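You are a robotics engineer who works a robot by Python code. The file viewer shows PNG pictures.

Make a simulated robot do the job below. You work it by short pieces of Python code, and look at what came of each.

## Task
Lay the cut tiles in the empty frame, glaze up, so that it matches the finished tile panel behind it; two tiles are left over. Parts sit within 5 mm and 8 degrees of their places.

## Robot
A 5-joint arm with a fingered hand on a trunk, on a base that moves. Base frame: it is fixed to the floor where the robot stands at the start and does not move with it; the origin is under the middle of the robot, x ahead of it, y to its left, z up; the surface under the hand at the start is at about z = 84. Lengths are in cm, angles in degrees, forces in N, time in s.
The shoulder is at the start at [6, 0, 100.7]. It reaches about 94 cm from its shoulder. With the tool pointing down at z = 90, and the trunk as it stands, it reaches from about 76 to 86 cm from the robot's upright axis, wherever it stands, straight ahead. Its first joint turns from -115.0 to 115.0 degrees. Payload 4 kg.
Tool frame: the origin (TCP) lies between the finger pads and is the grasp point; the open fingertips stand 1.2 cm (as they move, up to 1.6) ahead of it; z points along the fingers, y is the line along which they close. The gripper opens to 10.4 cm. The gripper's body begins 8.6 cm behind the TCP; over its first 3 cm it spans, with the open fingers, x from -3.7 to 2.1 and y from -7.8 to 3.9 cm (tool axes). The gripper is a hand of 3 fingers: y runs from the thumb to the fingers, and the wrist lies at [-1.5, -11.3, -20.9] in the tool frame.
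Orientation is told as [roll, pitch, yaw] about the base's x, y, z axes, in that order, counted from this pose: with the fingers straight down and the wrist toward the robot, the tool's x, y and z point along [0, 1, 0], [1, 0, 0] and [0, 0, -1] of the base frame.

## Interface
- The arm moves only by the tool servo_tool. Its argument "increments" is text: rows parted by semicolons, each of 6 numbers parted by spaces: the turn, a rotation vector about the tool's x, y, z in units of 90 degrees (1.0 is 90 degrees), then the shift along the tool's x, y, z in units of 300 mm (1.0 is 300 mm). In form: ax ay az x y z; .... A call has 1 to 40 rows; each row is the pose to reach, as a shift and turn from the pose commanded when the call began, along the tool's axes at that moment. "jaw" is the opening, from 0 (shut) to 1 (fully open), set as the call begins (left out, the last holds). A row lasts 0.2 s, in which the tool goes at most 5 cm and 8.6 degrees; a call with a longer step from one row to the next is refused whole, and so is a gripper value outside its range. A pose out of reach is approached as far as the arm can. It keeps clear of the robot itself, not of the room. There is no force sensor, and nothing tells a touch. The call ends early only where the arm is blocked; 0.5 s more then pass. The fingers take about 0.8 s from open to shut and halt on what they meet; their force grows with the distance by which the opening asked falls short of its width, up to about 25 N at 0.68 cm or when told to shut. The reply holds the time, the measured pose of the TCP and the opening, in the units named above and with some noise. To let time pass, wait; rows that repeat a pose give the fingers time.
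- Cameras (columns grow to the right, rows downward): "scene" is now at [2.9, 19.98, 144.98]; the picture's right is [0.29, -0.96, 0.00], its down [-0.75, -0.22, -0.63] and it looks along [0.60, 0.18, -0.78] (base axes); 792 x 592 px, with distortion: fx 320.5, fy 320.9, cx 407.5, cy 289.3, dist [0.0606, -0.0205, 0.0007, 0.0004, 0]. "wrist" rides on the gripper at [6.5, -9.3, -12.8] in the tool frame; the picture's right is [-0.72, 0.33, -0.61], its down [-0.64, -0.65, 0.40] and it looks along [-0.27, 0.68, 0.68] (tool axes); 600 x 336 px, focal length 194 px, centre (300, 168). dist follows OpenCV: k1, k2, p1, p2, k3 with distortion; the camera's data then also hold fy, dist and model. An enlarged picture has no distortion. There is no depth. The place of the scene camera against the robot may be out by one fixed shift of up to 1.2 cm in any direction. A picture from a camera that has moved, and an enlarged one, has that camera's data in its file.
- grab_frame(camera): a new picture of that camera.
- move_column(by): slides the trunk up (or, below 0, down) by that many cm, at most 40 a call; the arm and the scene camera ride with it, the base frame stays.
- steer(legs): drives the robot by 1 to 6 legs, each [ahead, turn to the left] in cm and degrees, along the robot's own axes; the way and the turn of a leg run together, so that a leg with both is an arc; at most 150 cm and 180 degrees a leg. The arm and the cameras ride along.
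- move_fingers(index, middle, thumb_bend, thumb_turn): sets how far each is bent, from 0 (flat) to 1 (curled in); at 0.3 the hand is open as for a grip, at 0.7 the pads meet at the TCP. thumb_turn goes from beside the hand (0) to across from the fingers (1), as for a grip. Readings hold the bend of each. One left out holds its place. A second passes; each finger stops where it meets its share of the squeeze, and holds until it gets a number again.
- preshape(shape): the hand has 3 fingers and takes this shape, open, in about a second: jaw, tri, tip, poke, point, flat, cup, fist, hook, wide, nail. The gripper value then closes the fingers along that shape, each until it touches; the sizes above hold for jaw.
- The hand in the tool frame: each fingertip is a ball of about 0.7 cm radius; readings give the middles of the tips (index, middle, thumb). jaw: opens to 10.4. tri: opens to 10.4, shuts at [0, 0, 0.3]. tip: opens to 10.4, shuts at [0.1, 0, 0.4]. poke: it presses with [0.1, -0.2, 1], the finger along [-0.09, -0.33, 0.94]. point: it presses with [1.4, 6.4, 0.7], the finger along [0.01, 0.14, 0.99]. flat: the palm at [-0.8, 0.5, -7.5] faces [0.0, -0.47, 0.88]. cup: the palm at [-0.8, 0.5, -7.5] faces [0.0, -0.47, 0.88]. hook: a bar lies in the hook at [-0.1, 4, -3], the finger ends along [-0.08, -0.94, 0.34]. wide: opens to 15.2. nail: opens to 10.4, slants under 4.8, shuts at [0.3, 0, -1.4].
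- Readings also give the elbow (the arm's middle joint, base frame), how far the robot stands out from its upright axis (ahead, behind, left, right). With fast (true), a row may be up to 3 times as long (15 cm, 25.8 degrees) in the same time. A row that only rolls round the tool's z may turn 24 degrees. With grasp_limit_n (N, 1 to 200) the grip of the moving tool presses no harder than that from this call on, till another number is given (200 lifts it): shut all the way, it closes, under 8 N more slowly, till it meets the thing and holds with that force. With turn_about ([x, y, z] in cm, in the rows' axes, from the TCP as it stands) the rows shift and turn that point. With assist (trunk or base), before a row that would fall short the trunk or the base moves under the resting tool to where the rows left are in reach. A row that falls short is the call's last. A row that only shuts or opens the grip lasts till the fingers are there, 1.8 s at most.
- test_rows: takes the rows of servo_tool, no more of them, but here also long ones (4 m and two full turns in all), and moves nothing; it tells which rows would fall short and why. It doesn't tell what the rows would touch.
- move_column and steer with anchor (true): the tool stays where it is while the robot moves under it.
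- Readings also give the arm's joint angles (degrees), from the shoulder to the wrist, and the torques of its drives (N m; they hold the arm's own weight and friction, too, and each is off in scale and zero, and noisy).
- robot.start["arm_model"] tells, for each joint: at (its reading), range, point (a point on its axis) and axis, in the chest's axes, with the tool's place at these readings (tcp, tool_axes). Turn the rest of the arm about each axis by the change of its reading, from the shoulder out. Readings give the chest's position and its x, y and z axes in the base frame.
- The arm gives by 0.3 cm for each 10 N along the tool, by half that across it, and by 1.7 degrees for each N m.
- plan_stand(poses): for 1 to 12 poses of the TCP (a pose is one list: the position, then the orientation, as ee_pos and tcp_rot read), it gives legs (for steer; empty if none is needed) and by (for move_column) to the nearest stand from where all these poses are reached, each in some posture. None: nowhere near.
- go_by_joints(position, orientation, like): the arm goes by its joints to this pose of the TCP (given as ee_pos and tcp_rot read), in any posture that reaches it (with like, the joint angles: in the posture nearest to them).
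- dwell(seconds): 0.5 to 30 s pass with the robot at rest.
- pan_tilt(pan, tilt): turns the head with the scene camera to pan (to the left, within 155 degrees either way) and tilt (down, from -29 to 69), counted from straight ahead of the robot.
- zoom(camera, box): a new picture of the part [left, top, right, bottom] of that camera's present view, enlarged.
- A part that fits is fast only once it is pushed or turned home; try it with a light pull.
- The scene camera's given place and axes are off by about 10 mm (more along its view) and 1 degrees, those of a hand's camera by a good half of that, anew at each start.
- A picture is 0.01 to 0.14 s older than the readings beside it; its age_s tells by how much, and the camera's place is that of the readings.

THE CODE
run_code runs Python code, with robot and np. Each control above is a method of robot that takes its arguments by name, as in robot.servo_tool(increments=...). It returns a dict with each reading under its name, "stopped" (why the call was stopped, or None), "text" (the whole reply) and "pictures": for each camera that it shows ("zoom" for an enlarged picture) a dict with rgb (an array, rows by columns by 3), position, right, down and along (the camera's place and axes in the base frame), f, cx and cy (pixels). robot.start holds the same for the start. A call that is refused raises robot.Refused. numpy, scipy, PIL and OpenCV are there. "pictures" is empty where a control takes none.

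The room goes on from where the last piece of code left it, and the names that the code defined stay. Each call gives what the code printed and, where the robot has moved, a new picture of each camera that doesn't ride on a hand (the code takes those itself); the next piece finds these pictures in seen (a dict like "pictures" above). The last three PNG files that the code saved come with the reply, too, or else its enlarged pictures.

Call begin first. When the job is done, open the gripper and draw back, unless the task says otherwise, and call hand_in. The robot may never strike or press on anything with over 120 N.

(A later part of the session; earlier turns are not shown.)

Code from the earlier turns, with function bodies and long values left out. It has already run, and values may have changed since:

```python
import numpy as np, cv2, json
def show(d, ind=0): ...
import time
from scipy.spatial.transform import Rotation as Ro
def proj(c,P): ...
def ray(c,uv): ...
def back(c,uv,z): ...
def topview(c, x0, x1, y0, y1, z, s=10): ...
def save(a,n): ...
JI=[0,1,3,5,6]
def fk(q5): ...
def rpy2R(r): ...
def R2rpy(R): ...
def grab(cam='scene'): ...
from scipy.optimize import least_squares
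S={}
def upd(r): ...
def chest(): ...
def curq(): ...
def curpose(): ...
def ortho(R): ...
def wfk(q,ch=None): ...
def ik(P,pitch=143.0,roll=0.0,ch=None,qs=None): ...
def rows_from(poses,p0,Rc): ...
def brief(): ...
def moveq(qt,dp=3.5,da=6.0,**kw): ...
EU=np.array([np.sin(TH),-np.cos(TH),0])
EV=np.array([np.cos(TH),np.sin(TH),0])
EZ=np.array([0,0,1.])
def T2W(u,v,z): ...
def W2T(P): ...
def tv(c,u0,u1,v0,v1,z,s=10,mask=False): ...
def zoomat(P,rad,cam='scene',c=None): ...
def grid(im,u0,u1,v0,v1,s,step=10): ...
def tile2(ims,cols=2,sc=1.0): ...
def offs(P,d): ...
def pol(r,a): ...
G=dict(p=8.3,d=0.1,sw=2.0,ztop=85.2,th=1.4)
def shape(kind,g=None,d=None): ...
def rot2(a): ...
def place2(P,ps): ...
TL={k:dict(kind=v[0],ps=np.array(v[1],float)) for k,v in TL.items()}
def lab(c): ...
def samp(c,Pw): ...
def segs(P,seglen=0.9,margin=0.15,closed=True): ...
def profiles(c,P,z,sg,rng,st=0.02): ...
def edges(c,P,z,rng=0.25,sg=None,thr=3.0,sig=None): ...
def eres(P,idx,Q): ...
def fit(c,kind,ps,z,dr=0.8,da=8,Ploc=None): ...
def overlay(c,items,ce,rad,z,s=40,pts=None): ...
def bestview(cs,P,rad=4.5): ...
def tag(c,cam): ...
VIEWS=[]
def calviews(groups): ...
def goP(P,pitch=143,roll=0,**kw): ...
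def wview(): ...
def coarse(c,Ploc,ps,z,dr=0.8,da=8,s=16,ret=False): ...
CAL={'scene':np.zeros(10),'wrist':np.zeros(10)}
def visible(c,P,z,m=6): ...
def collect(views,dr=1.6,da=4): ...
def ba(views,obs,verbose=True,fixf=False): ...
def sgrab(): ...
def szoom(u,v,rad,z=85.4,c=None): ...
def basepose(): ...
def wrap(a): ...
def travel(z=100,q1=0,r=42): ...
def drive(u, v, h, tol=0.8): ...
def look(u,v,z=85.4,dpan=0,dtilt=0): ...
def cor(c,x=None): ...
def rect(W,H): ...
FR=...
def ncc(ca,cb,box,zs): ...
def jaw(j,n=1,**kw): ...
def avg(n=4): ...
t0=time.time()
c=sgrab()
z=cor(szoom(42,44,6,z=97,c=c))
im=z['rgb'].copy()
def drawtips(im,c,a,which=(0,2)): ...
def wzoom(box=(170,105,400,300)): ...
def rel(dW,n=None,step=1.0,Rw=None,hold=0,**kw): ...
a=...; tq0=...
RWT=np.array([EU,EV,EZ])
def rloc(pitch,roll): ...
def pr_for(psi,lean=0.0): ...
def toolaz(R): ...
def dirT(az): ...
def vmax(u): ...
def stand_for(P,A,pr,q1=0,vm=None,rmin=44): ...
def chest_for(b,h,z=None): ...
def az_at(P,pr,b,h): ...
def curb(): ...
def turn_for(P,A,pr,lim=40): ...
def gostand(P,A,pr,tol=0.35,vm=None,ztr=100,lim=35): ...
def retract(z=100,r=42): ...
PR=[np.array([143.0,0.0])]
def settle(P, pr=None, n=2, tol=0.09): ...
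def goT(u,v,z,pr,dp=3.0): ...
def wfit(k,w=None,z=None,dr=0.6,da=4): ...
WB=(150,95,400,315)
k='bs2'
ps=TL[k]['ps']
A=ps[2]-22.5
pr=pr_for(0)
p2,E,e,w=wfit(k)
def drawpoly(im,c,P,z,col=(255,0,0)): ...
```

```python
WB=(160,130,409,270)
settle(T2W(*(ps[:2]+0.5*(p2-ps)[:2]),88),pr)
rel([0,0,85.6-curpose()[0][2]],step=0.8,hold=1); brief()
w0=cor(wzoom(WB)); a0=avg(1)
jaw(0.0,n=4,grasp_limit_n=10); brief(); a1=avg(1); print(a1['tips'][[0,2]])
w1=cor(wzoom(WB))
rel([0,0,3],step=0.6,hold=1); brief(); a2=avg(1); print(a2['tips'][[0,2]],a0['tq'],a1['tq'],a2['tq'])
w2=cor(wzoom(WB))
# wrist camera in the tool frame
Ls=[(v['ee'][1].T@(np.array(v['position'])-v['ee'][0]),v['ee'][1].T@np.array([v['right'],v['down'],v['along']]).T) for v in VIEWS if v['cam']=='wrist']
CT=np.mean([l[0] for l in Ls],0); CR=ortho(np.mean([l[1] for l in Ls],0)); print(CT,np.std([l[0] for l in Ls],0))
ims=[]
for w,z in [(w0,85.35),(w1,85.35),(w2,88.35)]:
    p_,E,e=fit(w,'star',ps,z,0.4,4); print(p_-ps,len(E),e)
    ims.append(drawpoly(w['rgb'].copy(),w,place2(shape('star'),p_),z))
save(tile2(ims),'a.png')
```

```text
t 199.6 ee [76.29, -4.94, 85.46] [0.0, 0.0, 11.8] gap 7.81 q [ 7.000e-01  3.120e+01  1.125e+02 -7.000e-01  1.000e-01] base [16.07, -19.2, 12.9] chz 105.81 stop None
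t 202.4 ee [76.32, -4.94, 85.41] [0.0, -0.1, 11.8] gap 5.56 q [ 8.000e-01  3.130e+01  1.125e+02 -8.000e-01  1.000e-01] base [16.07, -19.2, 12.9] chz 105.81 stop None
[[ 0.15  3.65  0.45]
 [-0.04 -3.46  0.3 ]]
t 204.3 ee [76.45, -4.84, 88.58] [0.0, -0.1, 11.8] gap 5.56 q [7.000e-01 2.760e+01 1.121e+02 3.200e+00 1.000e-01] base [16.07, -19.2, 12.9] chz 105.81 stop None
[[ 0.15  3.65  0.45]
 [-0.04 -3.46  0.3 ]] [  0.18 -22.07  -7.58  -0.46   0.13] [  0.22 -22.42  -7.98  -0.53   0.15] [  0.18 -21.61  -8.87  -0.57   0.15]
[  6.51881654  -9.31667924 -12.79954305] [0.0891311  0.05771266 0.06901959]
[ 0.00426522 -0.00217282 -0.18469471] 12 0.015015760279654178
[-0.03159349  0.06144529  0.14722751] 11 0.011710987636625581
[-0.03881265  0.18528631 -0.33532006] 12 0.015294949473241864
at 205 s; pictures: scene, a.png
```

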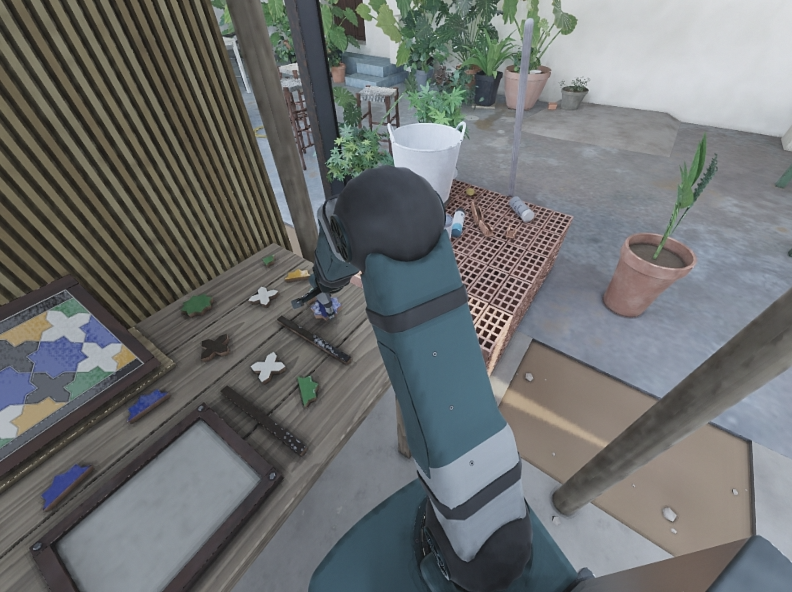

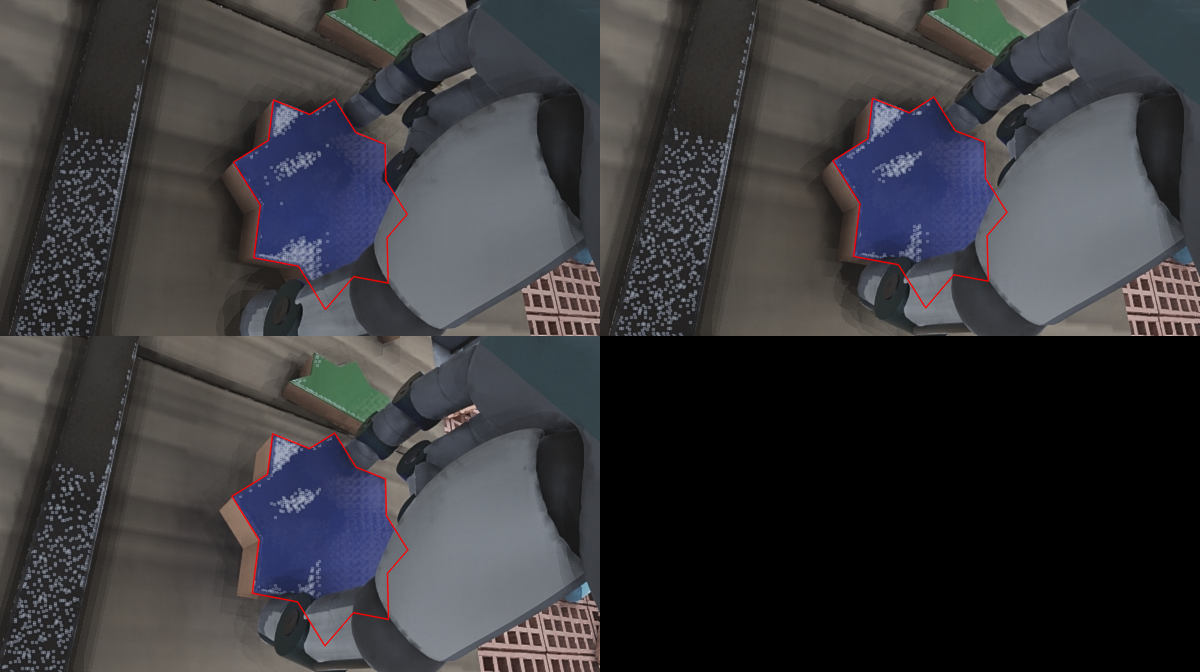

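```python
def segs(P,seglen=0.5,margin=0.15,closed=True):
    out=[]
    for i in range(len(P)):
        L=np.linalg.norm(P[(i+1)%len(P)]-P[i]); n=max(1,int(round((L-2*margin)/seglen)))
        if L>15: n=n//2
        for k in range(n): out.append((i,(margin+(L-2*margin)*k/n)/L,(margin+(L-2*margin)*(k+1)/n)/L))
    return out
def H(R,t): M=np.eye(4); M[:3,:3]=R; M[:3,3]=t; return M
HTW=H(RWT.T,[0,0,0])  # table -> world
def camH(c): return H(np.array([c['right'],c['down'],c['along']]).T,c['position'])
def tileH(ps,z): return HTW@H(Ro.from_euler('z',ps[2],degrees=True).as_matrix(),[ps[0],ps[1],z])
def unH(M):
    M=np.linalg.inv(HTW)@M; e=Ro.from_matrix(M[:3,:3]).as_euler('xyz',degrees=True)
    return np.array([M[0,3],M[1,3],e[2]]),M[2,3],M[:2,2]*57.3
def vcam(c,Mt):
    M=HTW@np.linalg.inv(Mt)@camH(c); o=dict(c); o.update(position=M[:3,3],right=M[:3,0],down=M[:3,1],along=M[:3,2]); return o
def dH(x): return H(Ro.from_rotvec(np.radians(x[3:])).as_matrix(),x[:3])
def fit6(c,kind,Mt,sd=(1,1,.3,5,5,20),rngs=(0.25,0.14)):
    P=shape(kind); x=np.zeros(6)
    for rng in rngs:
        v=vcam(c,Mt@dH(x)); E=edges(v,P,0.0,rng); uv=proj(v,T2W(E[:,1],E[:,2],0))
        if c['cam']=='wrist':
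            m=handfree(c,uv); E=E[m]; uv=uv[m]
        def f(x):
            e=eres(P,E[:,0],W2T(back(vcam(c,Mt@dH(x)),uv,0)))/0.025
            return np.r_[np.sign(e)*np.sqrt(np.log1p(e*e)),x/np.array(sd)]
        s=least_squares(f,x); x=s.x
    return Mt@dH(x),x,int((np.abs(s.fun[:-6])<1).sum()),len(E)
def handfree(c,uv):
    n=np.stack([(uv[:,0]-c['cx'])/c['f'],(uv[:,1]-c['cy'])/c['f']],1)*193.5+[300,168]
    Hm=np.array([(318,236),(321,222),(330,206),(348,190),(400,175),(600,175),(600,336),(318,336)],np.float32)
    ok=np.array([cv2.pointPolygonTest(Hm,(float(a),float(b)),False)<0 for a,b in n])
    tp=np.array(S['fingertips'])[2]; q=CR.T@(tp+[0,-0.2,-0.6]-CT); a=q[:2]/q[2]*193.5+[300,168]; b=np.array([325,250.])
    t=np.clip((n-a)@(b-a)/((b-a)@(b-a)),0,1); ok&=np.linalg.norm(n-(a+t[:,None]*(b-a)),axis=1)>15
    return ok
HELD={}
def sethold(k,w1,ps0,z0):
    kind=TL[k]['kind']
    M3,x,n,m=fit6(w1,kind,tileH(ps0,z0),sd=(1,1,1e-3,1e-3,1e-3,20))
    M6,x6,n6,m6=fit6(w1,kind,M3)
    ci=np.linalg.inv(camH(w1))
    HELD.update(k=k,T=ci@M3,B=np.linalg.inv(M6)@M3,T0=ci@M3)
    print('hold',k,'moved',x[[0,1,5]].round(2),n,m,'free fit',x6.round(2),n6)
def recheck(w,apply=True):
    k=HELD['k']; M0=camH(w)@HELD['T']
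    M6,x,n,m=fit6(w,TL[k]['kind'],M0@np.linalg.inv(HELD['B'])); M=M6@HELD['B']
    D=np.linalg.inv(camH(w)@HELD['T0'])@M; d=np.r_[D[:3,3],np.degrees(Ro.from_matrix(D[:3,:3]).as_rotvec())]
    print('in hand change',d.round(2),n,m)
    if apply: HELD['T']=np.linalg.inv(camH(w))@M
    return d
def wcam(): return cor(tag(grab('wrist'),'wrist'))
def heldpose(w=None):
    w=wcam() if w is None else w
    return unH(camH(w)@HELD['T'])
def toolH(w):
    R=np.array([w['right'],w['down'],w['along']]).T; x=CAL['wrist']
    Rn=R@Ro.from_rotvec(np.radians(x[:3])).as_matrix().T; pn=w['position']-Rn@x[3:6]; Rt=Rn@CR.T
    return H(Rt,pn-Rt@CT)
def drawheld(w,col=(255,0,0)):
    P=shape(TL[HELD['k']]['kind']); M=camH(w)@HELD['T']
    return drawpoly(w['rgb'].copy(),w,np.c_[P,np.zeros(len(P))]@M[:3,:3].T+M[:3,3],0,col)
SL={'starL':(-4,0,0),'starR':(4,0,0),'hL':(-12,0,0),'hR':(12,0,180),'hTL':(-4,8,-90),'hTR':(4,8,-90),'hBL':(-4,-8,90),'hBR':(4,-8,90),
'qTL':(-12,8,-45),'qTR':(12,8,-135),'qBL':(-12,-8,45),'qBR':(12,-8,135),'sT':(0,8.86,0),'sB':(0,-8.86,0),
'cTL':(-8,4,0),'cTM':(0,4,0),'cTR':(8,4,0),'cBL':(-8,-4,0),'cBM':(0,-4,0),'cBR':(8,-4,0)}
def slot(n): s=SL[n]; return np.r_[place2(np.array(s[:2])*1.003,FR[:3]),s[2]+FR[2]]
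SYM=dict(star=45,cross=90,half=360,quar=360,strip=180)
def tcp_for(tgt,w,Anear):
    ps,z,tl=heldpose(w); Mt=toolH(w); A=toolaz(Mt[:3,:3]); sym=SYM[TL[HELD['k']]['kind']]
    da=tgt[2]-ps[2]; da+=sym*np.round((Anear-A-da)/sym)
    off=W2T(Mt[:3,3])[:2]-ps[:2]
    return tgt[:2]+rot2(da)@off, A+da, Mt[2,3]-z
sethold('bs2',w1,ps,85.35); recheck(w2)
tgt=slot('starR'); P,A,dz=tcp_for(tgt,w2,24); print(tgt,P,A,dz)
rel([0,0,6],step=1.5)
gostand(P,A,pr)
goT(*P,94,pr); goT(*P,88.6+dz,pr); brief()
w=cor(wzoom(WB)); recheck(w); print(heldpose(w),tgt)
save(drawheld(w),'a.png')
```

```text
hold bs2 moved [-0.03  0.07  0.08] 20 30 free fit [-0.08 -0.08  0.14 -0.24 -0.13 -0.07] 26
in hand change [ 0.01  0.01 -0.03  0.28  0.55  0.01] 26 30
[ 6.87196503 49.17879502  1.99578706] [ 6.91922298 49.01626842] 24.37260195681295 0.25011133001795827
stand [29.9  1.4] 24.2 az err -0.25
t 222.0 ee [43.73, 23.39, 88.8] [-0.1, 0.0, 60.2] gap 5.48 q [ 1.000e-01  1.630e+01  1.304e+02 -3.700e+00 -1.000e-01] base [18.69, -23.85, 60.4] chz 105.79 stop None
in hand change [ 0.1   0.08 -0.08  0.95  0.26 -0.43] 27 28
(array([ 6.71359685, 49.29049061, 46.39559181]), np.float64(88.48352737598604), array([ 0.7558565, -0.43355  ])) [ 6.87196503 49.17879502  1.99578706]
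at 222 s; pictures: scene, a.png
```

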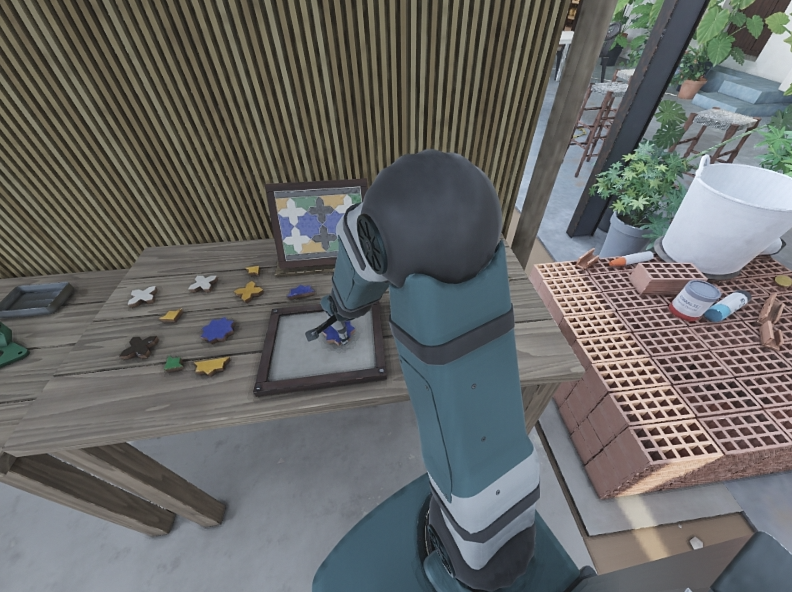

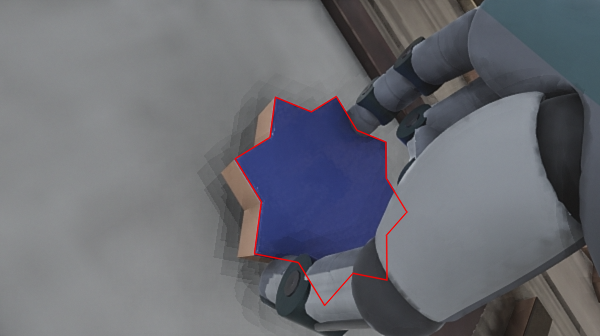

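```python
def fitm(cs,kind,Mt,sd=(1,1,.3,5,5,20),rngs=(0.25,0.14)):
    P=shape(kind); x=np.zeros(6)
    for rng in rngs:
        ob=[]
        for c in cs:
            v=vcam(c,Mt@dH(x)); E=edges(v,P,0.0,rng)
            if len(E)==0: continue
            uv=proj(v,T2W(E[:,1],E[:,2],0))
            if c['cam']=='wrist':
                m=handfree(c,uv); E=E[m]; uv=uv[m]
            if len(E): ob.append((c,E[:,0],uv))
        def f(x):
            e=np.concatenate([eres(P,i,W2T(back(vcam(c,Mt@dH(x)),uv,0))) for c,i,uv in ob])/0.03
            return np.r_[np.sign(e)*np.sqrt(np.log1p(e*e)),x/np.array(sd)]
        s=least_squares(f,x); x=s.x
    ok=np.abs(s.fun[:-6])<1.1; cnt=[]; r=0
    for c,i,uv in ob: cnt.append(int(ok[r:r+len(i)].sum())); r+=len(i)
    return Mt@dH(x),x,cnt
def drawM(c,kind,M,col=(255,0,0),im=None):
    P=shape(kind); return drawpoly(c['rgb'].copy() if im is None else im,c,np.c_[P,np.zeros(len(P))]@M[:3,:3].T+M[:3,3],0,col)
def fmt(t): return '%s z %.2f tilt %s'%(t[0].round(2),t[1],t[2].round(1))
def crop(im,c,M,r=170,sc=1.0):
    uv=proj(c,M[:3,3]).astype(int); h,w=im.shape[:2]; x=np.clip(uv[0],r,w-r); y=np.clip(uv[1],r,h-r)
    o=im[y-r:y+r,x-r:x+r]; return o if sc==1 else cv2.resize(o,None,fx=sc,fy=sc,interpolation=cv2.INTER_CUBIC)
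look(*tgt[:2]); s=cor(szoom(*tgt[:2],5,z=88.5)); w=cor(wzoom(WB))
M0=camH(w)@HELD['T']; print('T ',fmt(unH(M0))); print('T0',fmt(unH(camH(w)@HELD['T0'])))
M,x,cnt=fitm([s,w],'star',M0); print('both',fmt(unH(M)),cnt)
Ms,x,cnt=fitm([s],'star',camH(w)@HELD['T0'],sd=(1,1,1e-3,1e-3,1e-3,20)); print('scene',fmt(unH(Ms)),cnt)
Mw,x,cnt=fitm([w],'star',camH(w)@HELD['T0'],sd=(1,1,1e-3,1e-3,1e-3,20)); print('wrist',fmt(unH(Mw)),cnt)
save(tile2([crop(drawM(s,'star',M),s,M,170,1.5),crop(drawM(w,'star',M),w,M,168,1.5)]),'a.png')
```

```text
T  [ 6.73 49.28 46.4 ] z 88.49 tilt [ 0.8 -0.4]
T0 [ 6.72 49.16 46.82] z 88.58 tilt [-0.1  0. ]
both [ 6.73 49.44 47.59] z 88.37 tilt [ 0.4 -0.4] [30, 18]
scene [ 6.77 49.27 47.42] z 88.58 tilt [-0.1  0. ] [29]
wrist [ 6.71 49.21 47.5 ] z 88.58 tilt [-0.1  0. ] [28]
at 223 s; pictures: scene, a.png
```

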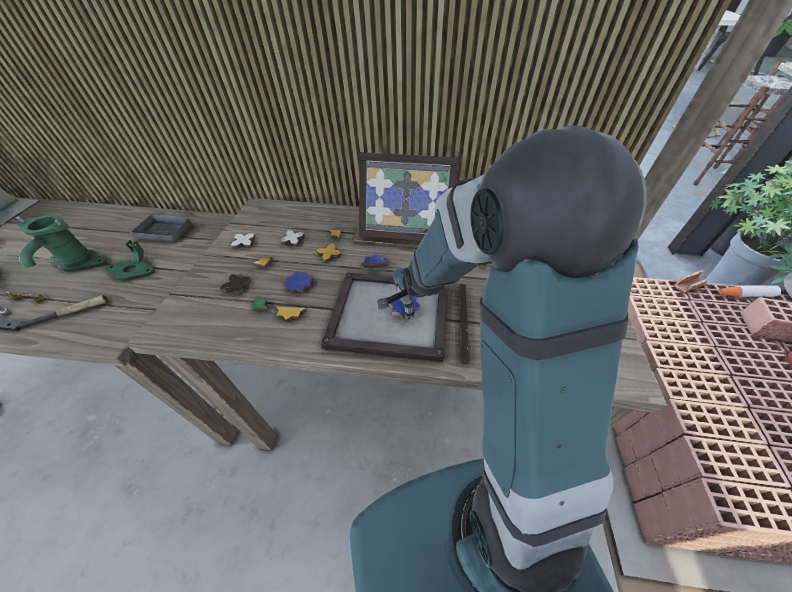

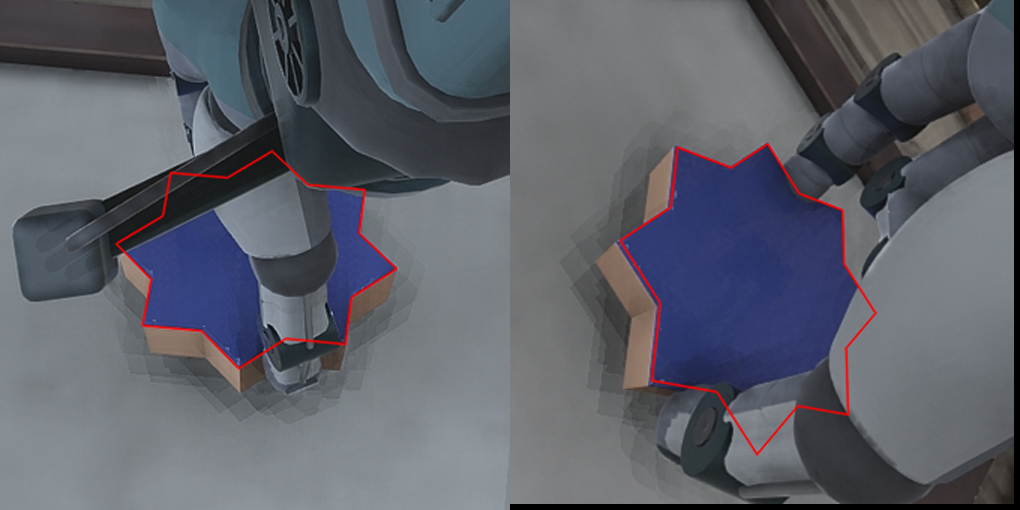

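```python
def refit(w,apply=True):
    kind=TL[HELD['k']]['kind']; M0=camH(w)@HELD['T']
    M,x,cnt=fitm([w],kind,M0,sd=(1,1,1e-3,1e-3,1e-3,20))
    M6,x6,cnt6=fitm([w],kind,M)
    print('refit',x[[0,1,5]].round(2),cnt,'free',x6.round(2),cnt6)
    if apply: HELD['T']=np.linalg.inv(camH(w))@M
    return x,x6,cnt[0],cnt6[0]
def centre(tgt,ztop,tol=0.035,n=3):
    for it in range(n):
        ps_,z,tl=heldpose(); d=np.r_[tgt[:2]-ps_[:2],ztop-z]
        if np.linalg.norm(d[:2])<tol and abs(d[2])<0.08: break
        rel(T2W(*d),step=0.5,hold=1)
    else: ps_,z,tl=heldpose()
    return ps_,z,tl
def tq(n=2): return avg(n)['tq']
def descend(tgt,zend,step=0.1,thr=0.8):
    # lower the held tile until its top is at zend or the torques tell a touch
    t0=tq(); log=[]; hit=False
    ps_,z,tl=heldpose()
    while z>zend+0.02:
        dz=min(step,z-zend); rel([0,0,-dz],hold=1); z-=dz
        t=tq(1); d=t-t0; log.append((round(z,2),round(d[1],1),round(d[2],1),round(d[3],2)))
        if d[1]>thr and d[2]>0.35*thr: hit=True; break
    print('descend',[tuple(float(v) for v in l) for l in log],hit); return hit
def release(extra=0.9):
    g=S['finger_gap']; jaw(min(1,(g+0.35+extra)/10.4),n=3)
HELD['T']=np.linalg.inv(camH(w))@Mw
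print(fmt(centre(tgt,87.4)))
rel([0,0,-0.4],hold=1); print(fmt(centre(tgt,87.0)))
descend(tgt,86.4); print(fmt(heldpose())); brief()
release(); brief()
rel([0,0,4],step=0.8); rel([0,0,6],step=2)
def measure(k,ps0,z,dr=0.5,da=4,c=None,rad=5):
    s=cor(szoom(*ps0[:2],rad,z=z,c=c)); kind=TL[k]['kind']
    p_,E,e=fit(s,kind,ps0,z,dr,da)
    M6,x6,cnt=fitm([s],kind,tileH(p_,z),sd=(1,1,1e-3,8,8,20))
    return p_,s,len(E)/len(segs(shape(kind))),e,x6
retract(104)
p_,s,fr,e,x6=measure('bs2',tgt,86.6); print(p_,p_-tgt,fr,e,x6.round(2))
save(overlay(s,[place2(shape('star'),tgt)],tgt,6,86.6,40),'a.png')
```

```text
[ 6.9  49.24 47.46] z 87.33 tilt [-0.1  0. ]
[ 6.87 49.11 47.47] z 87.00 tilt [-0.1 -0.1]
descend [(86.88, -0.0, 0.0, 0.0), (86.78, -0.1, 0.1, 0.0), (86.68, -0.1, 0.2, 0.0), (86.58, -0.3, 0.1, 0.02), (86.48, -0.2, 0.1, -0.01), (86.4, 0.0, 0.3, 0.03)] False
[ 6.8  49.   47.58] z 86.45 tilt [-0. -0.]
t 235.5 ee [43.71, 23.1, 86.63] [-0.2, 0.0, 60.2] gap 5.49 q [ 1.000e-01  1.930e+01  1.311e+02 -7.400e+00 -1.000e-01] base [18.69, -23.85, 60.4] chz 105.79 stop None
t 236.9 ee [43.71, 23.09, 86.65] [-0.1, 0.0, 60.2] gap 6.85 q [ 1.000e-01  1.920e+01  1.311e+02 -7.300e+00 -1.000e-01] base [18.69, -23.85, 60.4] chz 105.79 stop None
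[ 6.84478608 49.00661489  1.88627466] [-0.02717895 -0.17218013 -0.1095124 ] 1.0 0.004491737653741813 [ 0.   -0.   -0.    0.14 -0.05 -0.03]
at 241 s; pictures: scene, a.png
```

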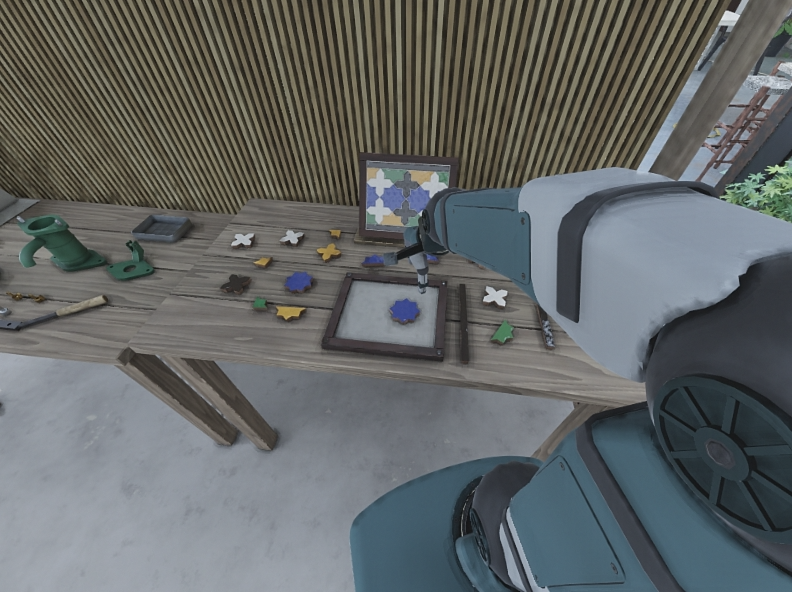

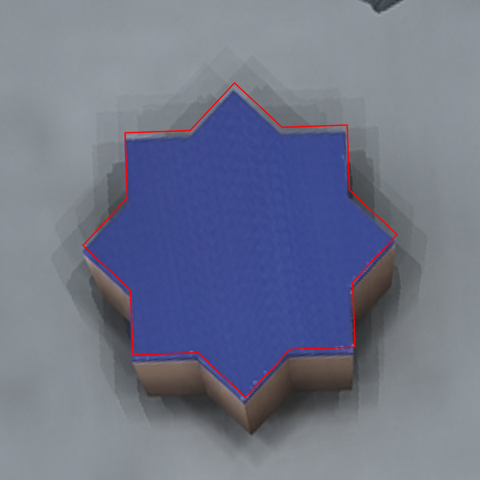

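```python
TL['bs2']['ps']=p_; TL['bs2']['z']=86.6; SV1=s
goP(T2W(7,46,92),*pr)
def tp(): 
    M=toolH(wcam()); return M
M0=tp(); Rr=M0[:3,:3]; cum=np.zeros(3); t0=time.time()
seq=[[0,0,0]]*2+[[0,0.05,0]]*4+[[0,-0.05,0]]*4+[[0.05,0,0]]*4+[[-0.05,0,0]]*4+[[0,0,0.1]]*5+[[0,0,-0.1]]*3+[[0,0,0]]
for d in seq:
    rel(Rr@np.array(d),hold=1); cum+=d
    M=tp(); a=Rr.T@(M[:3,3]-M0[:3,3]); b=Rr.T@(np.array(S['ee_pos'])-M[:3,3])
    print(cum.round(2),(a-cum).round(2),'read-cam',b.round(2),'rot',np.degrees(Ro.from_matrix(Rr.T@M[:3,:3]).as_rotvec()).round(2))
print(time.time()-t0)
save(np.zeros((8,8,3),np.uint8),'a.png')
```

```text
[0. 0. 0.] [-0.01  0.03 -0.02] read-cam [-0.05  0.   -0.08] rot [-0.    0.    0.01]
[0. 0. 0.] [-0.01  0.02 -0.02] read-cam [-0.05  0.01 -0.09] rot [-0.01  0.    0.01]
[0.   0.05 0.  ] [-0.01 -0.02 -0.02] read-cam [-0.05  0.   -0.09] rot [-0.01  0.    0.01]
[0.  0.1 0. ] [ 0.02  0.15 -0.06] read-cam [-0.02 -0.11  0.06] rot [-0.08 -0.11 -0.12]
[0.   0.15 0.  ] [ 0.    0.01 -0.15] read-cam [-0.03  0.05  0.02] rot [-0.11 -0.07  0.01]
[0.  0.2 0. ] [0.09 0.12 0.03] read-cam [-0.19 -0.02 -0.14] rot [ 0.07 -0.11 -0.05]
[0.   0.15 0.  ] [ 0.03  0.11 -0.05] read-cam [-0.01 -0.01  0.11] rot [-0.09 -0.06 -0.02]
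[0.  0.1 0. ] [ 0.04  0.17 -0.05] read-cam [-0.02 -0.01  0.11] rot [-0.09 -0.06 -0.03]
[0.   0.05 0.  ] [0.04 0.06 0.  ] read-cam [-0.1  -0.12 -0.04] rot [-0.13 -0.06 -0.01]
[0. 0. 0.] [0.04 0.12 0.  ] read-cam [-0.11 -0.12 -0.03] rot [-0.11 -0.06 -0.01]
[0.05 0.   0.  ] [ 0.03  0.06 -0.01] read-cam [ 0.13 -0.01 -0.05] rot [-0.06 -0.04 -0.08]
[0.1 0.  0. ] [-0.01  0.07 -0.01] read-cam [ 0.13 -0.02 -0.05] rot [-0.05 -0.03 -0.09]
[0.15 0.   0.  ] [0.09 0.01 0.06] read-cam [-0.02  0.13 -0.19] rot [-0.06  0.01 -0.16]
[0.2 0.  0. ] [0.05 0.01 0.06] read-cam [-0.01  0.13 -0.19] rot [-0.06  0.02 -0.17]
[0.15 0.   0.  ] [0.1  0.01 0.06] read-cam [-0.02  0.13 -0.19] rot [-0.06  0.02 -0.17]
[0.1 0.  0. ] [0.11 0.02 0.03] read-cam [-0.08  0.07 -0.07] rot [-0.08  0.04 -0.08]
[0.05 0.   0.  ] [0.16 0.02 0.03] read-cam [-0.09  0.07 -0.08] rot [-0.08  0.03 -0.08]
[0. 0. 0.] [ 0.09 -0.02  0.08] read-cam [ 0.03  0.1  -0.15] rot [-0.05 -0.01 -0.14]
[0.  0.  0.1] [0.08 0.06 0.07] read-cam [ 0.    0.04 -0.05] rot [ 0.06 -0.04 -0.04]
[0.  0.  0.2] [-0.01  0.11 -0.09] read-cam [ 0.11 -0.03  0.1 ] rot [-0.06 -0.06 -0.01]
[0.  0.  0.3] [-0.01  0.1  -0.19] read-cam [ 0.11 -0.03  0.1 ] rot [-0.06 -0.06 -0.01]
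[0.  0.  0.4] [ 0.05 -0.05 -0.08] read-cam [-0.08  0.11  0.1 ] rot [-0.01 -0.02 -0.04]
[0.  0.  0.5] [-0.01  0.13 -0.03] read-cam [ 0.01 -0.02  0.02] rot [-0.06 -0.08 -0.12]
[0.  0.  0.4] [0.19 0.07 0.08] read-cam [-0.12  0.01 -0.15] rot [-0.08  0.05 -0.09]
[0.  0.  0.3] [0.15 0.08 0.04] read-cam [-0.13 -0.06 -0.09] rot [-0.06 -0.03 -0.1 ]
[0.  0.  0.2] [ 0.04 -0.1  -0.03] read-cam [-0.    0.18 -0.03] rot [-0.03  0.03 -0.06]
[0.  0.  0.2] [ 0.03 -0.1  -0.02] read-cam [-0.    0.19 -0.04] rot [-0.03  0.03 -0.05]
31.446221351623535
at 256 s; pictures: scene, a.png
```

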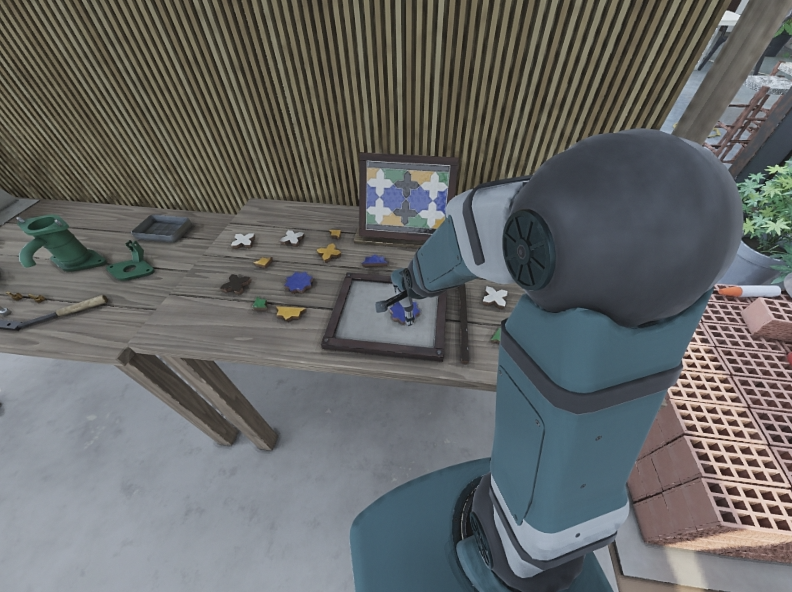

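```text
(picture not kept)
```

```python
goT(8.5,47.5,89.5,pr)
w=cor(wzoom(WB)); M0=toolH(w); Rr=M0[:3,:3]; cum=np.zeros(3); t0=time.time()
Ms,x,cnt=fitm([w],'star',tileH(TL['bs2']['ps'],86.6),sd=(1,1,1e-3,1e-3,1e-3,20)); print(x.round(2),cnt)
seq=[[0,0.05,0]]*5+[[0,-0.05,0]]*4+[[0.05,0,0]]*4+[[-0.05,0,0]]*4+[[0,0,0]]
for d in seq:
    rel(Rr@np.array(d),hold=1); cum+=d
    w=cor(wzoom(WB)); M=toolH(w); a=Rr.T@(M[:3,3]-M0[:3,3])
    M2,x,cnt=fitm([w],'star',Ms,sd=(1,1,1e-3,1e-3,1e-3,20)); sh=Rr.T@(M2[:3,3]-Ms[:3,3])
    print(cum[:2].round(2),'cam-cmd',(a-cum).round(2),'apparent shift',sh[:2].round(2),'read-cmd',(Rr.T@(np.array(S['ee_pos'])-M0[:3,3])-cum).round(2),cnt)
save(drawM(w,'star',Ms),'a.png')
```

```text
[ 0.07 -0.01 -0.   -0.   -0.   -0.19] [48]
[0.   0.05] cam-cmd [ 0.04  0.03 -0.04] apparent shift [ 0.05 -0.01] read-cmd [-0.01  0.07 -0.07] [48]
[0.  0.1] cam-cmd [ 0.04 -0.04 -0.03] apparent shift [ 0.06 -0.01] read-cmd [-0.01  0.01 -0.06] [48]
[0.   0.15] cam-cmd [ 0.04 -0.09 -0.03] apparent shift [ 0.06 -0.01] read-cmd [-0.01 -0.04 -0.06] [48]
[0.  0.2] cam-cmd [-0.05  0.02  0.06] apparent shift [ 0.02 -0.02] read-cmd [0.03 0.15 0.02] [48]
[0.   0.25] cam-cmd [-0.05 -0.05  0.06] apparent shift [ 0.02 -0.02] read-cmd [0.04 0.09 0.03] [48]
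[0.  0.2] cam-cmd [-0.05  0.    0.06] apparent shift [ 0.02 -0.02] read-cmd [0.04 0.14 0.03] [48]
[0.   0.15] cam-cmd [-0.05  0.05  0.06] apparent shift [ 0.02 -0.02] read-cmd [0.04 0.19 0.03] [48]
[0.  0.1] cam-cmd [-0.05  0.07  0.04] apparent shift [-0.01  0.07] read-cmd [-0.02  0.11 -0.  ] [48]
[0.   0.05] cam-cmd [-0.06  0.13  0.03] apparent shift [-0.02  0.08] read-cmd [-0.01  0.17 -0.01] [48]
[0.05 0.05] cam-cmd [-0.11  0.13  0.03] apparent shift [-0.02  0.07] read-cmd [-0.06  0.17 -0.01] [48]
[0.1  0.05] cam-cmd [ 0.06  0.12 -0.07] apparent shift [0.08 0.16] read-cmd [-0.03 -0.08 -0.04] [48]
[0.15 0.05] cam-cmd [ 0.03  0.12 -0.06] apparent shift [0.08 0.16] read-cmd [-0.07 -0.08 -0.03] [48]
[0.2  0.05] cam-cmd [ 0.01 -0.08  0.07] apparent shift [ 0.06 -0.15] read-cmd [ 0.03 -0.01 -0.  ] [48]
[0.15 0.05] cam-cmd [ 0.06 -0.08  0.07] apparent shift [ 0.05 -0.15] read-cmd [ 0.08 -0.01 -0.  ] [48]
[0.1  0.05] cam-cmd [0.1  0.03 0.09] apparent shift [ 0.15 -0.02] read-cmd [ 0.16  0.08 -0.  ] [45]
[0.05 0.05] cam-cmd [ 0.04 -0.04  0.05] apparent shift [ 0.12 -0.14] read-cmd [ 0.05  0.15 -0.04] [48]
[0.   0.05] cam-cmd [ 0.09 -0.05  0.05] apparent shift [ 0.12 -0.14] read-cmd [ 0.1   0.14 -0.03] [48]
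[0.   0.05] cam-cmd [ 0.09 -0.05  0.05] apparent shift [ 0.12 -0.14] read-cmd [ 0.1   0.14 -0.03] [48]
at 267 s; pictures: scene, a.png
```

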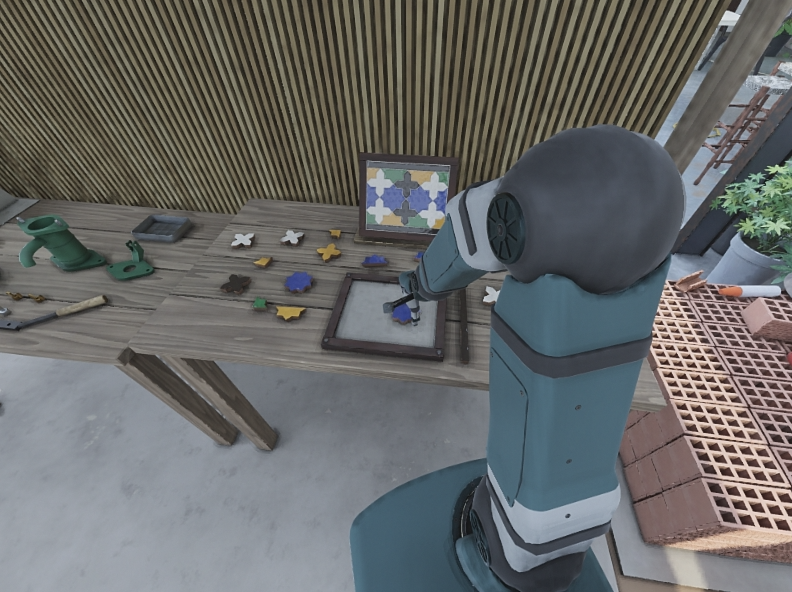

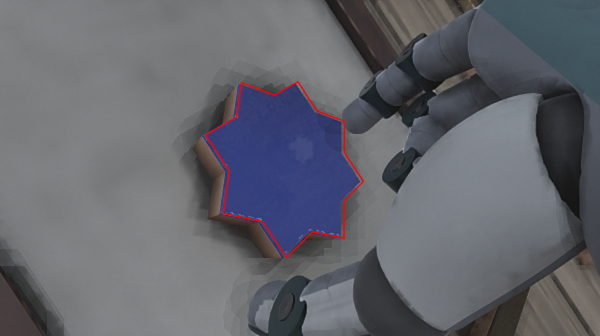

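```python
EST=dict(p=None,n=0,last=None)
def est_reset(): EST.update(p=np.array(S['ee_pos'],float),n=1,last=np.array(S['ee_pos'],float))
def est_add(p):
    if np.linalg.norm(p-EST['p'])>0.5: print('est jump',(p-EST['p']).round(2)); EST.update(p=p.copy(),n=1); return
    EST['n']=min(EST['n']+1,10); EST['p']=EST['p']+(p-EST['p'])/EST['n']
def mv(dT,**kw):
    dW=T2W(*dT); kw.setdefault('hold',1); r=rel(dW,**kw); EST['p']=EST['p']+dW; p=np.array(S['ee_pos'],float)
    if np.linalg.norm(p-EST['last'])>0.04: est_add(p); EST['last']=p
    return r
def estT(): return W2T(EST['p'])
def mvto(u,v,z,**kw): return mv(np.array([u,v,z])-estT(),**kw)
def goT(u,v,z,pr,dp=3.0):
    P=T2W(u,v,z); goP(P,*pr,dp=dp); settle(P,pr,n=1,tol=0.3); est_reset()
FIX=(1,1,1e-3,1e-3,1e-3,20)
def approach(k,A,g,j,psi=0,zg=85.6,vm=None,shp='tip',lean=0,ps=None):
    t=TL[k]; ps=t['ps'] if ps is None else ps; pr=pr_for(psi,lean); PR[0]=pr
    C=place2(np.array(g,float),ps)          # middle between the ball centres
    R=Ro.from_euler('z',A-psi+36,degrees=True).as_matrix()@rloc(*pr)[1]
    off=W2T(R@np.array([0,0,0.35])); P=C-off[:2]; zt=zg-0.35-off[2]+(t.get('z',85.35)-85.35)
    gostand(P,A,pr,vm=vm,tol=0.6)
    if S['shape']!=shp or S['finger_gap']<j*10.4-1.5: upd(robot.preshape(shape=shp))
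    jaw(j); goT(*P,zt+9,pr); mvto(*P,zt+6,step=1.5); mvto(*P,zt+3.2,step=1.5)
    w=cor(wzoom(WB)); z0=t.get('z',85.35)
    M,x,cnt=fitm([w],t['kind'],tileH(ps,z0),sd=FIX,rngs=(0.35,0.25,0.14)); print('wrist sees',(unH(M)[0]-ps).round(2),cnt,'tool az',round(toolaz(curpose()[1])-A,2))
    GP.update(k=k,P=P,zt=zt,z0=z0,pr=pr,psi=psi)
    return drawM(w,t['kind'],M)
GP={}
def grasp(force=10,lift=3):
    k=GP['k']; P=GP['P']; zt=GP['zt']; kind=TL[k]['kind']
    mvto(*P,zt+2.2); t0=tq(1)
    for dz in (1.3,0.7,0.3,0):
        mvto(*P,zt+dz,step=0.5); d=tq(1)-t0
        if d[1]>2.0 and d[2]>0.8:
            print('touch on the way down',dz,d.round(2)); w=cor(wzoom(WB)); mv([0,0,3]); raise Exception('touch')
    jaw(0.0,n=4,grasp_limit_n=force); g1=S['finger_gap']
    w1=cor(wzoom(WB)); zg=estT()[2]
    M,x,cnt=fitm([w1],kind,tileH(TL[k]['ps'],GP['z0']),sd=FIX,rngs=(0.4,0.25,0.14))
    HELD.update(k=k,T=np.linalg.inv(camH(w1))@M,dz=zg-GP['z0'],pr=GP['pr'])
    print('closed gap',g1,'z',round(zg,2),'moved',x[[0,1,5]].round(2),cnt,'tips',S['fingertips'][0],S['fingertips'][2])
    mv([0,0,1],step=0.4); mv([0,0,lift-1],step=0.8)
    w2=cor(wzoom(WB)); refit(w2); print('gap',S['finger_gap'])
    return tile2([drawM(w1,kind,M),drawheld(w2)])
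def sheld(sd=FIX):
    kind=TL[HELD['k']]['kind']; z=estT()[2]-HELD['dz']
    w=cor(wzoom(WB)); Mw=camH(w)@HELD['T']; pw,zw,tl=unH(Mw)
    s=cor(szoom(*pw[:2],5 if kind!='strip' else 13,z=z)); M0=Mw.copy(); M0[2,3]=z
    M,x,cnt=fitm([s],kind,M0,sd=sd,rngs=(0.25,0.14,0.1))
    print('held: wrist',pw.round(2),round(zw,2),tl.round(1),'scene',unH(M)[0].round(2),round(z,2),cnt)
    return unH(M)[0],pw,tile2([crop(drawM(s,kind,M),s,M,168),crop(drawheld(w),w,M,168)]),cnt[0]
def hover(tgt,Anear,zh=88.6,vm=None,tol=0.35):
    pr=HELD['pr']; w=wcam(); P,A,dz=tcp_for(tgt,w,Anear); print('to',P.round(2),round(A,1))
    if estT()[2]<93: mv([0,0,94-estT()[2]],step=1.5)
    gostand(P,A,pr,vm=vm,tol=tol)
    goT(*P,95,pr); mvto(*P,zh+2+HELD['dz'],step=1.5); mvto(*P,zh+HELD['dz'],step=1.0)
    look(*tgt[:2]); refit(cor(wzoom(WB)))
    return sheld()
k='bs1'; ps=TL[k]['ps']; A=ps[2]-22.5
im=approach(k,A,(0,0),0.72)
look(*TL['bs2']['ps'][:2]); p_,s,fr,e,x6=measure('bs2',TL['bs2']['ps'],86.6); print(p_-TL['bs2']['ps'],fr,e)
M,x,cnt=fitm([s,SV1],'star',tileH(p_,86.6),sd=(1,1,2,5,5,20)); print('stereo',fmt(unH(M)),cnt)
save(tile2([im,crop(drawM(s,'star',M),s,M,168)]),'a.png')
```

```text
stand [-59.2  -1.4] -32.9 az err 0.13
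wrist sees [ 0.12  0.02 -0.15] [33] tool az -0.0
Traceback (most recent call last):
  File "code26", line 60, in <module>
    look(*TL['bs2']['ps'][:2]); p_,s,fr,e,x6=measure('bs2',TL['bs2']['ps'],86.6); print(p_-TL['bs2']['ps'],fr,e)
                                             ~~~~~~~^^^^^^^^^^^^^^^^^^^^^^^^^^^^
  File "code23", line 37, in measure
    M6,x6,cnt=fitm([s],kind,tileH(p_,z),sd=(1,1,1e-3,8,8,20))
              ~~~~^^^^^^^^^^^^^^^^^^^^^^^^^^^^^^^^^^^^^^^^^^^
  File "code22", line 16, in fitm
    s=least_squares(f,x); x=s.x
  File "code22", line 14, in f
    e=np.concatenate([eres(P,i,W2T(back(vcam(c,Mt@dH(x)),uv,0))) for c,i,uv in ob])/0.03
      ~~~~~~~~~~~~~~^^^^^^^^^^^^^^^^^^^^^^^^^^^^^^^^^^^^^^^^^^^^^^^^^^^^^^^^^^^^^^^
ValueError: need at least one array to concatenate
at 289 s; pictures: scene, 462_zoom.png, 465_zoom.png
```

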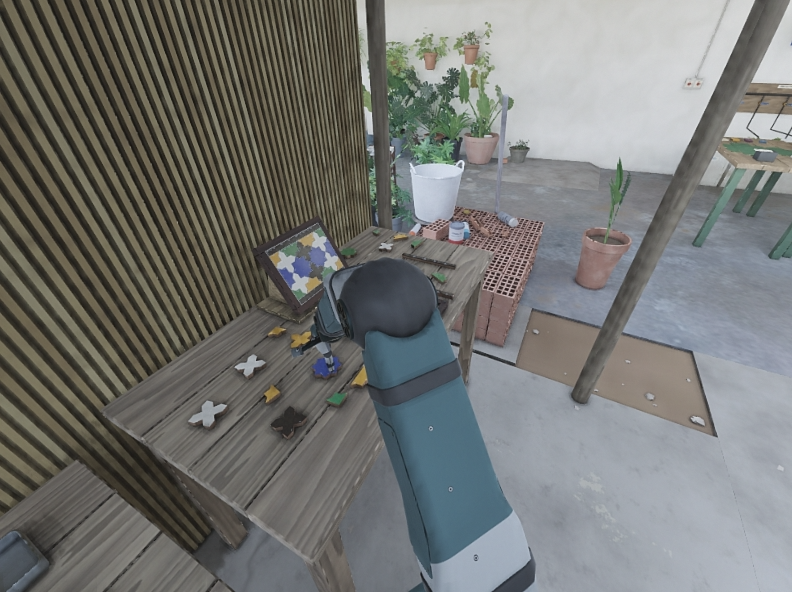

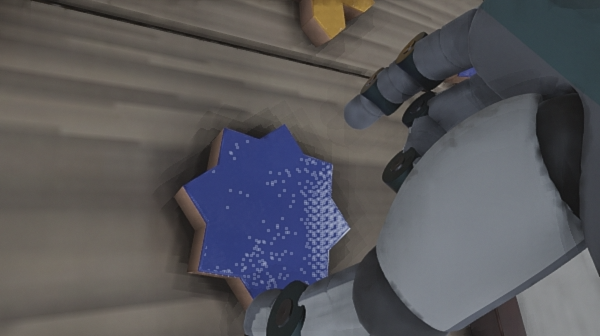

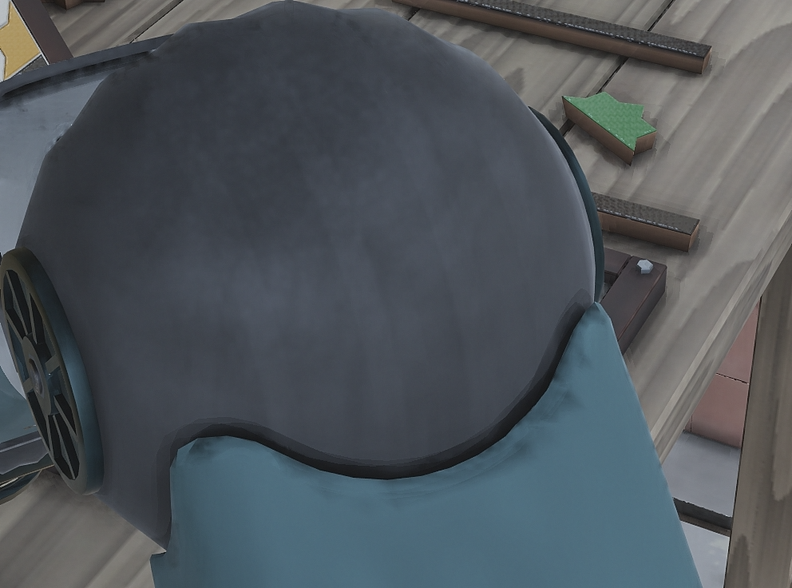

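```python
im=grasp(); save(im,'a.png')
tgt=slot('starL'); ps_s,ps_w,im,cnt=hover(tgt,-20); print(tgt)
save(im,'b.png')
```

```text
closed gap 5.61 z 85.59 moved [-0.11 -0.07  0.1 ] [28] tips [0.08, 3.41, 0.36] [0.01, -3.67, 0.25]
refit [-0.02 -0.03  0.04] [25] free [ 0.06  0.07 -0.09 -0.26 -1.15 -0.13] [28]
gap 5.58
to [-1.01 49.07] -20.5
stand [-18.    1.1] -26.6 az err -0.0
refit [0.07 0.09 0.06] [25] free [ 0.06  0.06 -0.07 -0.64 -0.99 -0.19] [27]
held: wrist [-1.12 48.88  2.03] 88.77 [ 0.1 -0.1] scene [-1.1  49.05  2.26] 88.63 [28]
[-1.14716754 48.8993511   1.99578706]
at 321 s; pictures: scene, a.png, b.png
```

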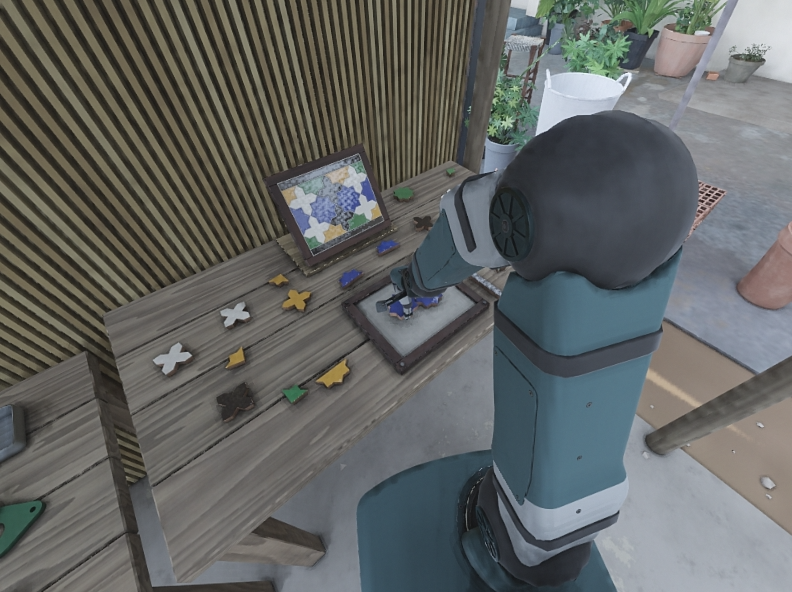

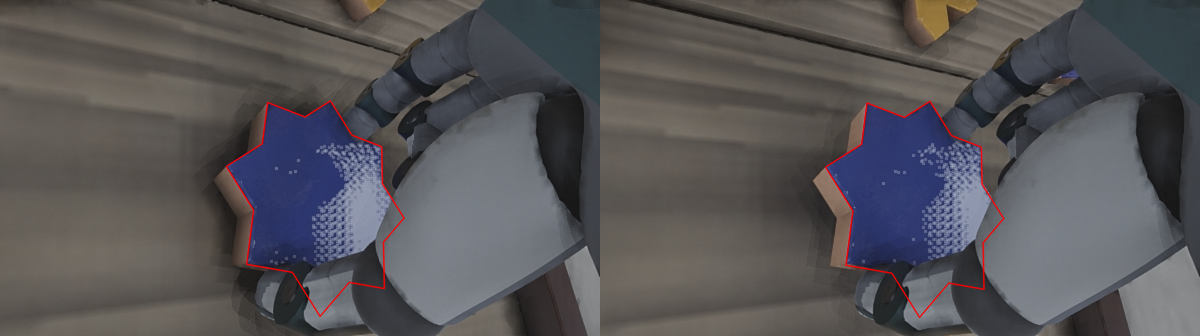

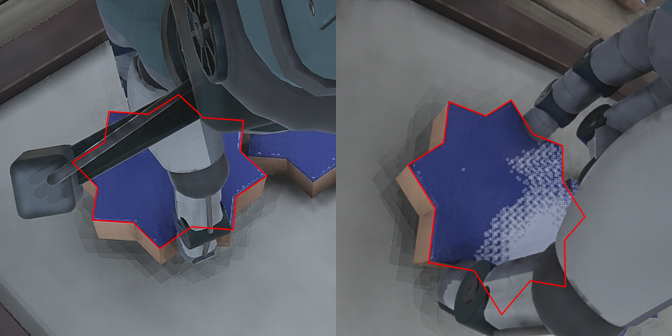

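```python
def ztile(): return estT()[2]-HELD['dz']
def lower(zend,step=0.1,thr=0.9):
    t0=tq(2); log=[]; hit=False
    while ztile()>zend+0.03:
        mv([0,0,-min(step,ztile()-zend)]); d=tq(1)-t0; log.append((round(ztile(),2),round(d[1],1),round(d[2],1),round(d[3],2)))
        if d[1]>thr and d[2]>0.35*thr and d[3]>0.08: hit=True; break
    print('lower',[tuple(float(v) for v in l) for l in log],hit); return hit
mv(np.r_[tgt[:2]-ps_s[:2],87.0-ztile()],step=0.5)
ps_s,ps_w,im,cnt=sheld()
if np.linalg.norm(tgt[:2]-ps_s[:2])>0.05: mv(np.r_[tgt[:2]-ps_s[:2],0])
lower(86.1); ps_s,ps_w,im,cnt=sheld(); brief()
release(); mv([0,0,4],step=0.8); mv([0,0,6],step=2); retract(104)
c=sgrab(); ims=[]
for k,sl in [('bs1','starL'),('bs2','starR')]:
    p_,s,fr,e,x6=measure(k,slot(sl),86.5,c=c); print(k,p_,p_-slot(sl),fr,e,x6.round(2)); TL[k]['ps']=p_
    ims.append(overlay(s,[place2(shape('star'),slot(sl))],slot(sl),5,86.5,40))
M,x,cnt=fitm([s,SV1],'star',tileH(p_,86.5),sd=(1,1,2,5,5,20)); print('stereo',fmt(unH(M)),cnt)
save(tile2(ims),'a.png')
```

```text
held: wrist [-1.17 48.77  1.89] 87.13 [ 0.2 -0.1] scene [-1.23 48.9   1.22] 87.0 [30]
lower [(86.91, -0.1, -0.1, -0.01), (86.83, 0.0, -0.1, -0.02), (86.74, -0.2, 0.1, 0.0), (86.64, 0.1, 0.0, -0.01), (86.53, 1.3, 1.0, 0.22)] True
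held: wrist [-1.   48.78  1.9 ] 86.53 [ 0.1 -0.1] scene [-1.07 48.88  1.37] 86.53 [28]
t 328.5 ee [38.97, 29.54, 86.7] [0.1, 0.1, 15.4] gap 5.4 q [ -6.1  16.8 135.   -8.8   0.2] base [-9.96, 15.36, 9.5] chz 105.79 stop None
bs1 [-1.05883682 48.91929657  1.4571011 ] [ 0.08833072  0.01994547 -0.53868597] 1.0 0.006456136651286975 [-0.   -0.    0.    0.23 -0.22 -0.01]
bs2 [ 6.83234264 49.07010511  1.88441029] [-0.03962238 -0.10868991 -0.11137677] 1.0 0.007794295259823288 [-0.   -0.    0.    0.27 -0.22  0.02]
stereo [ 6.83 49.07  1.87] z 86.51 tilt [-0.1 -0.3] [48, 48]
at 334 s; pictures: scene, a.png
```

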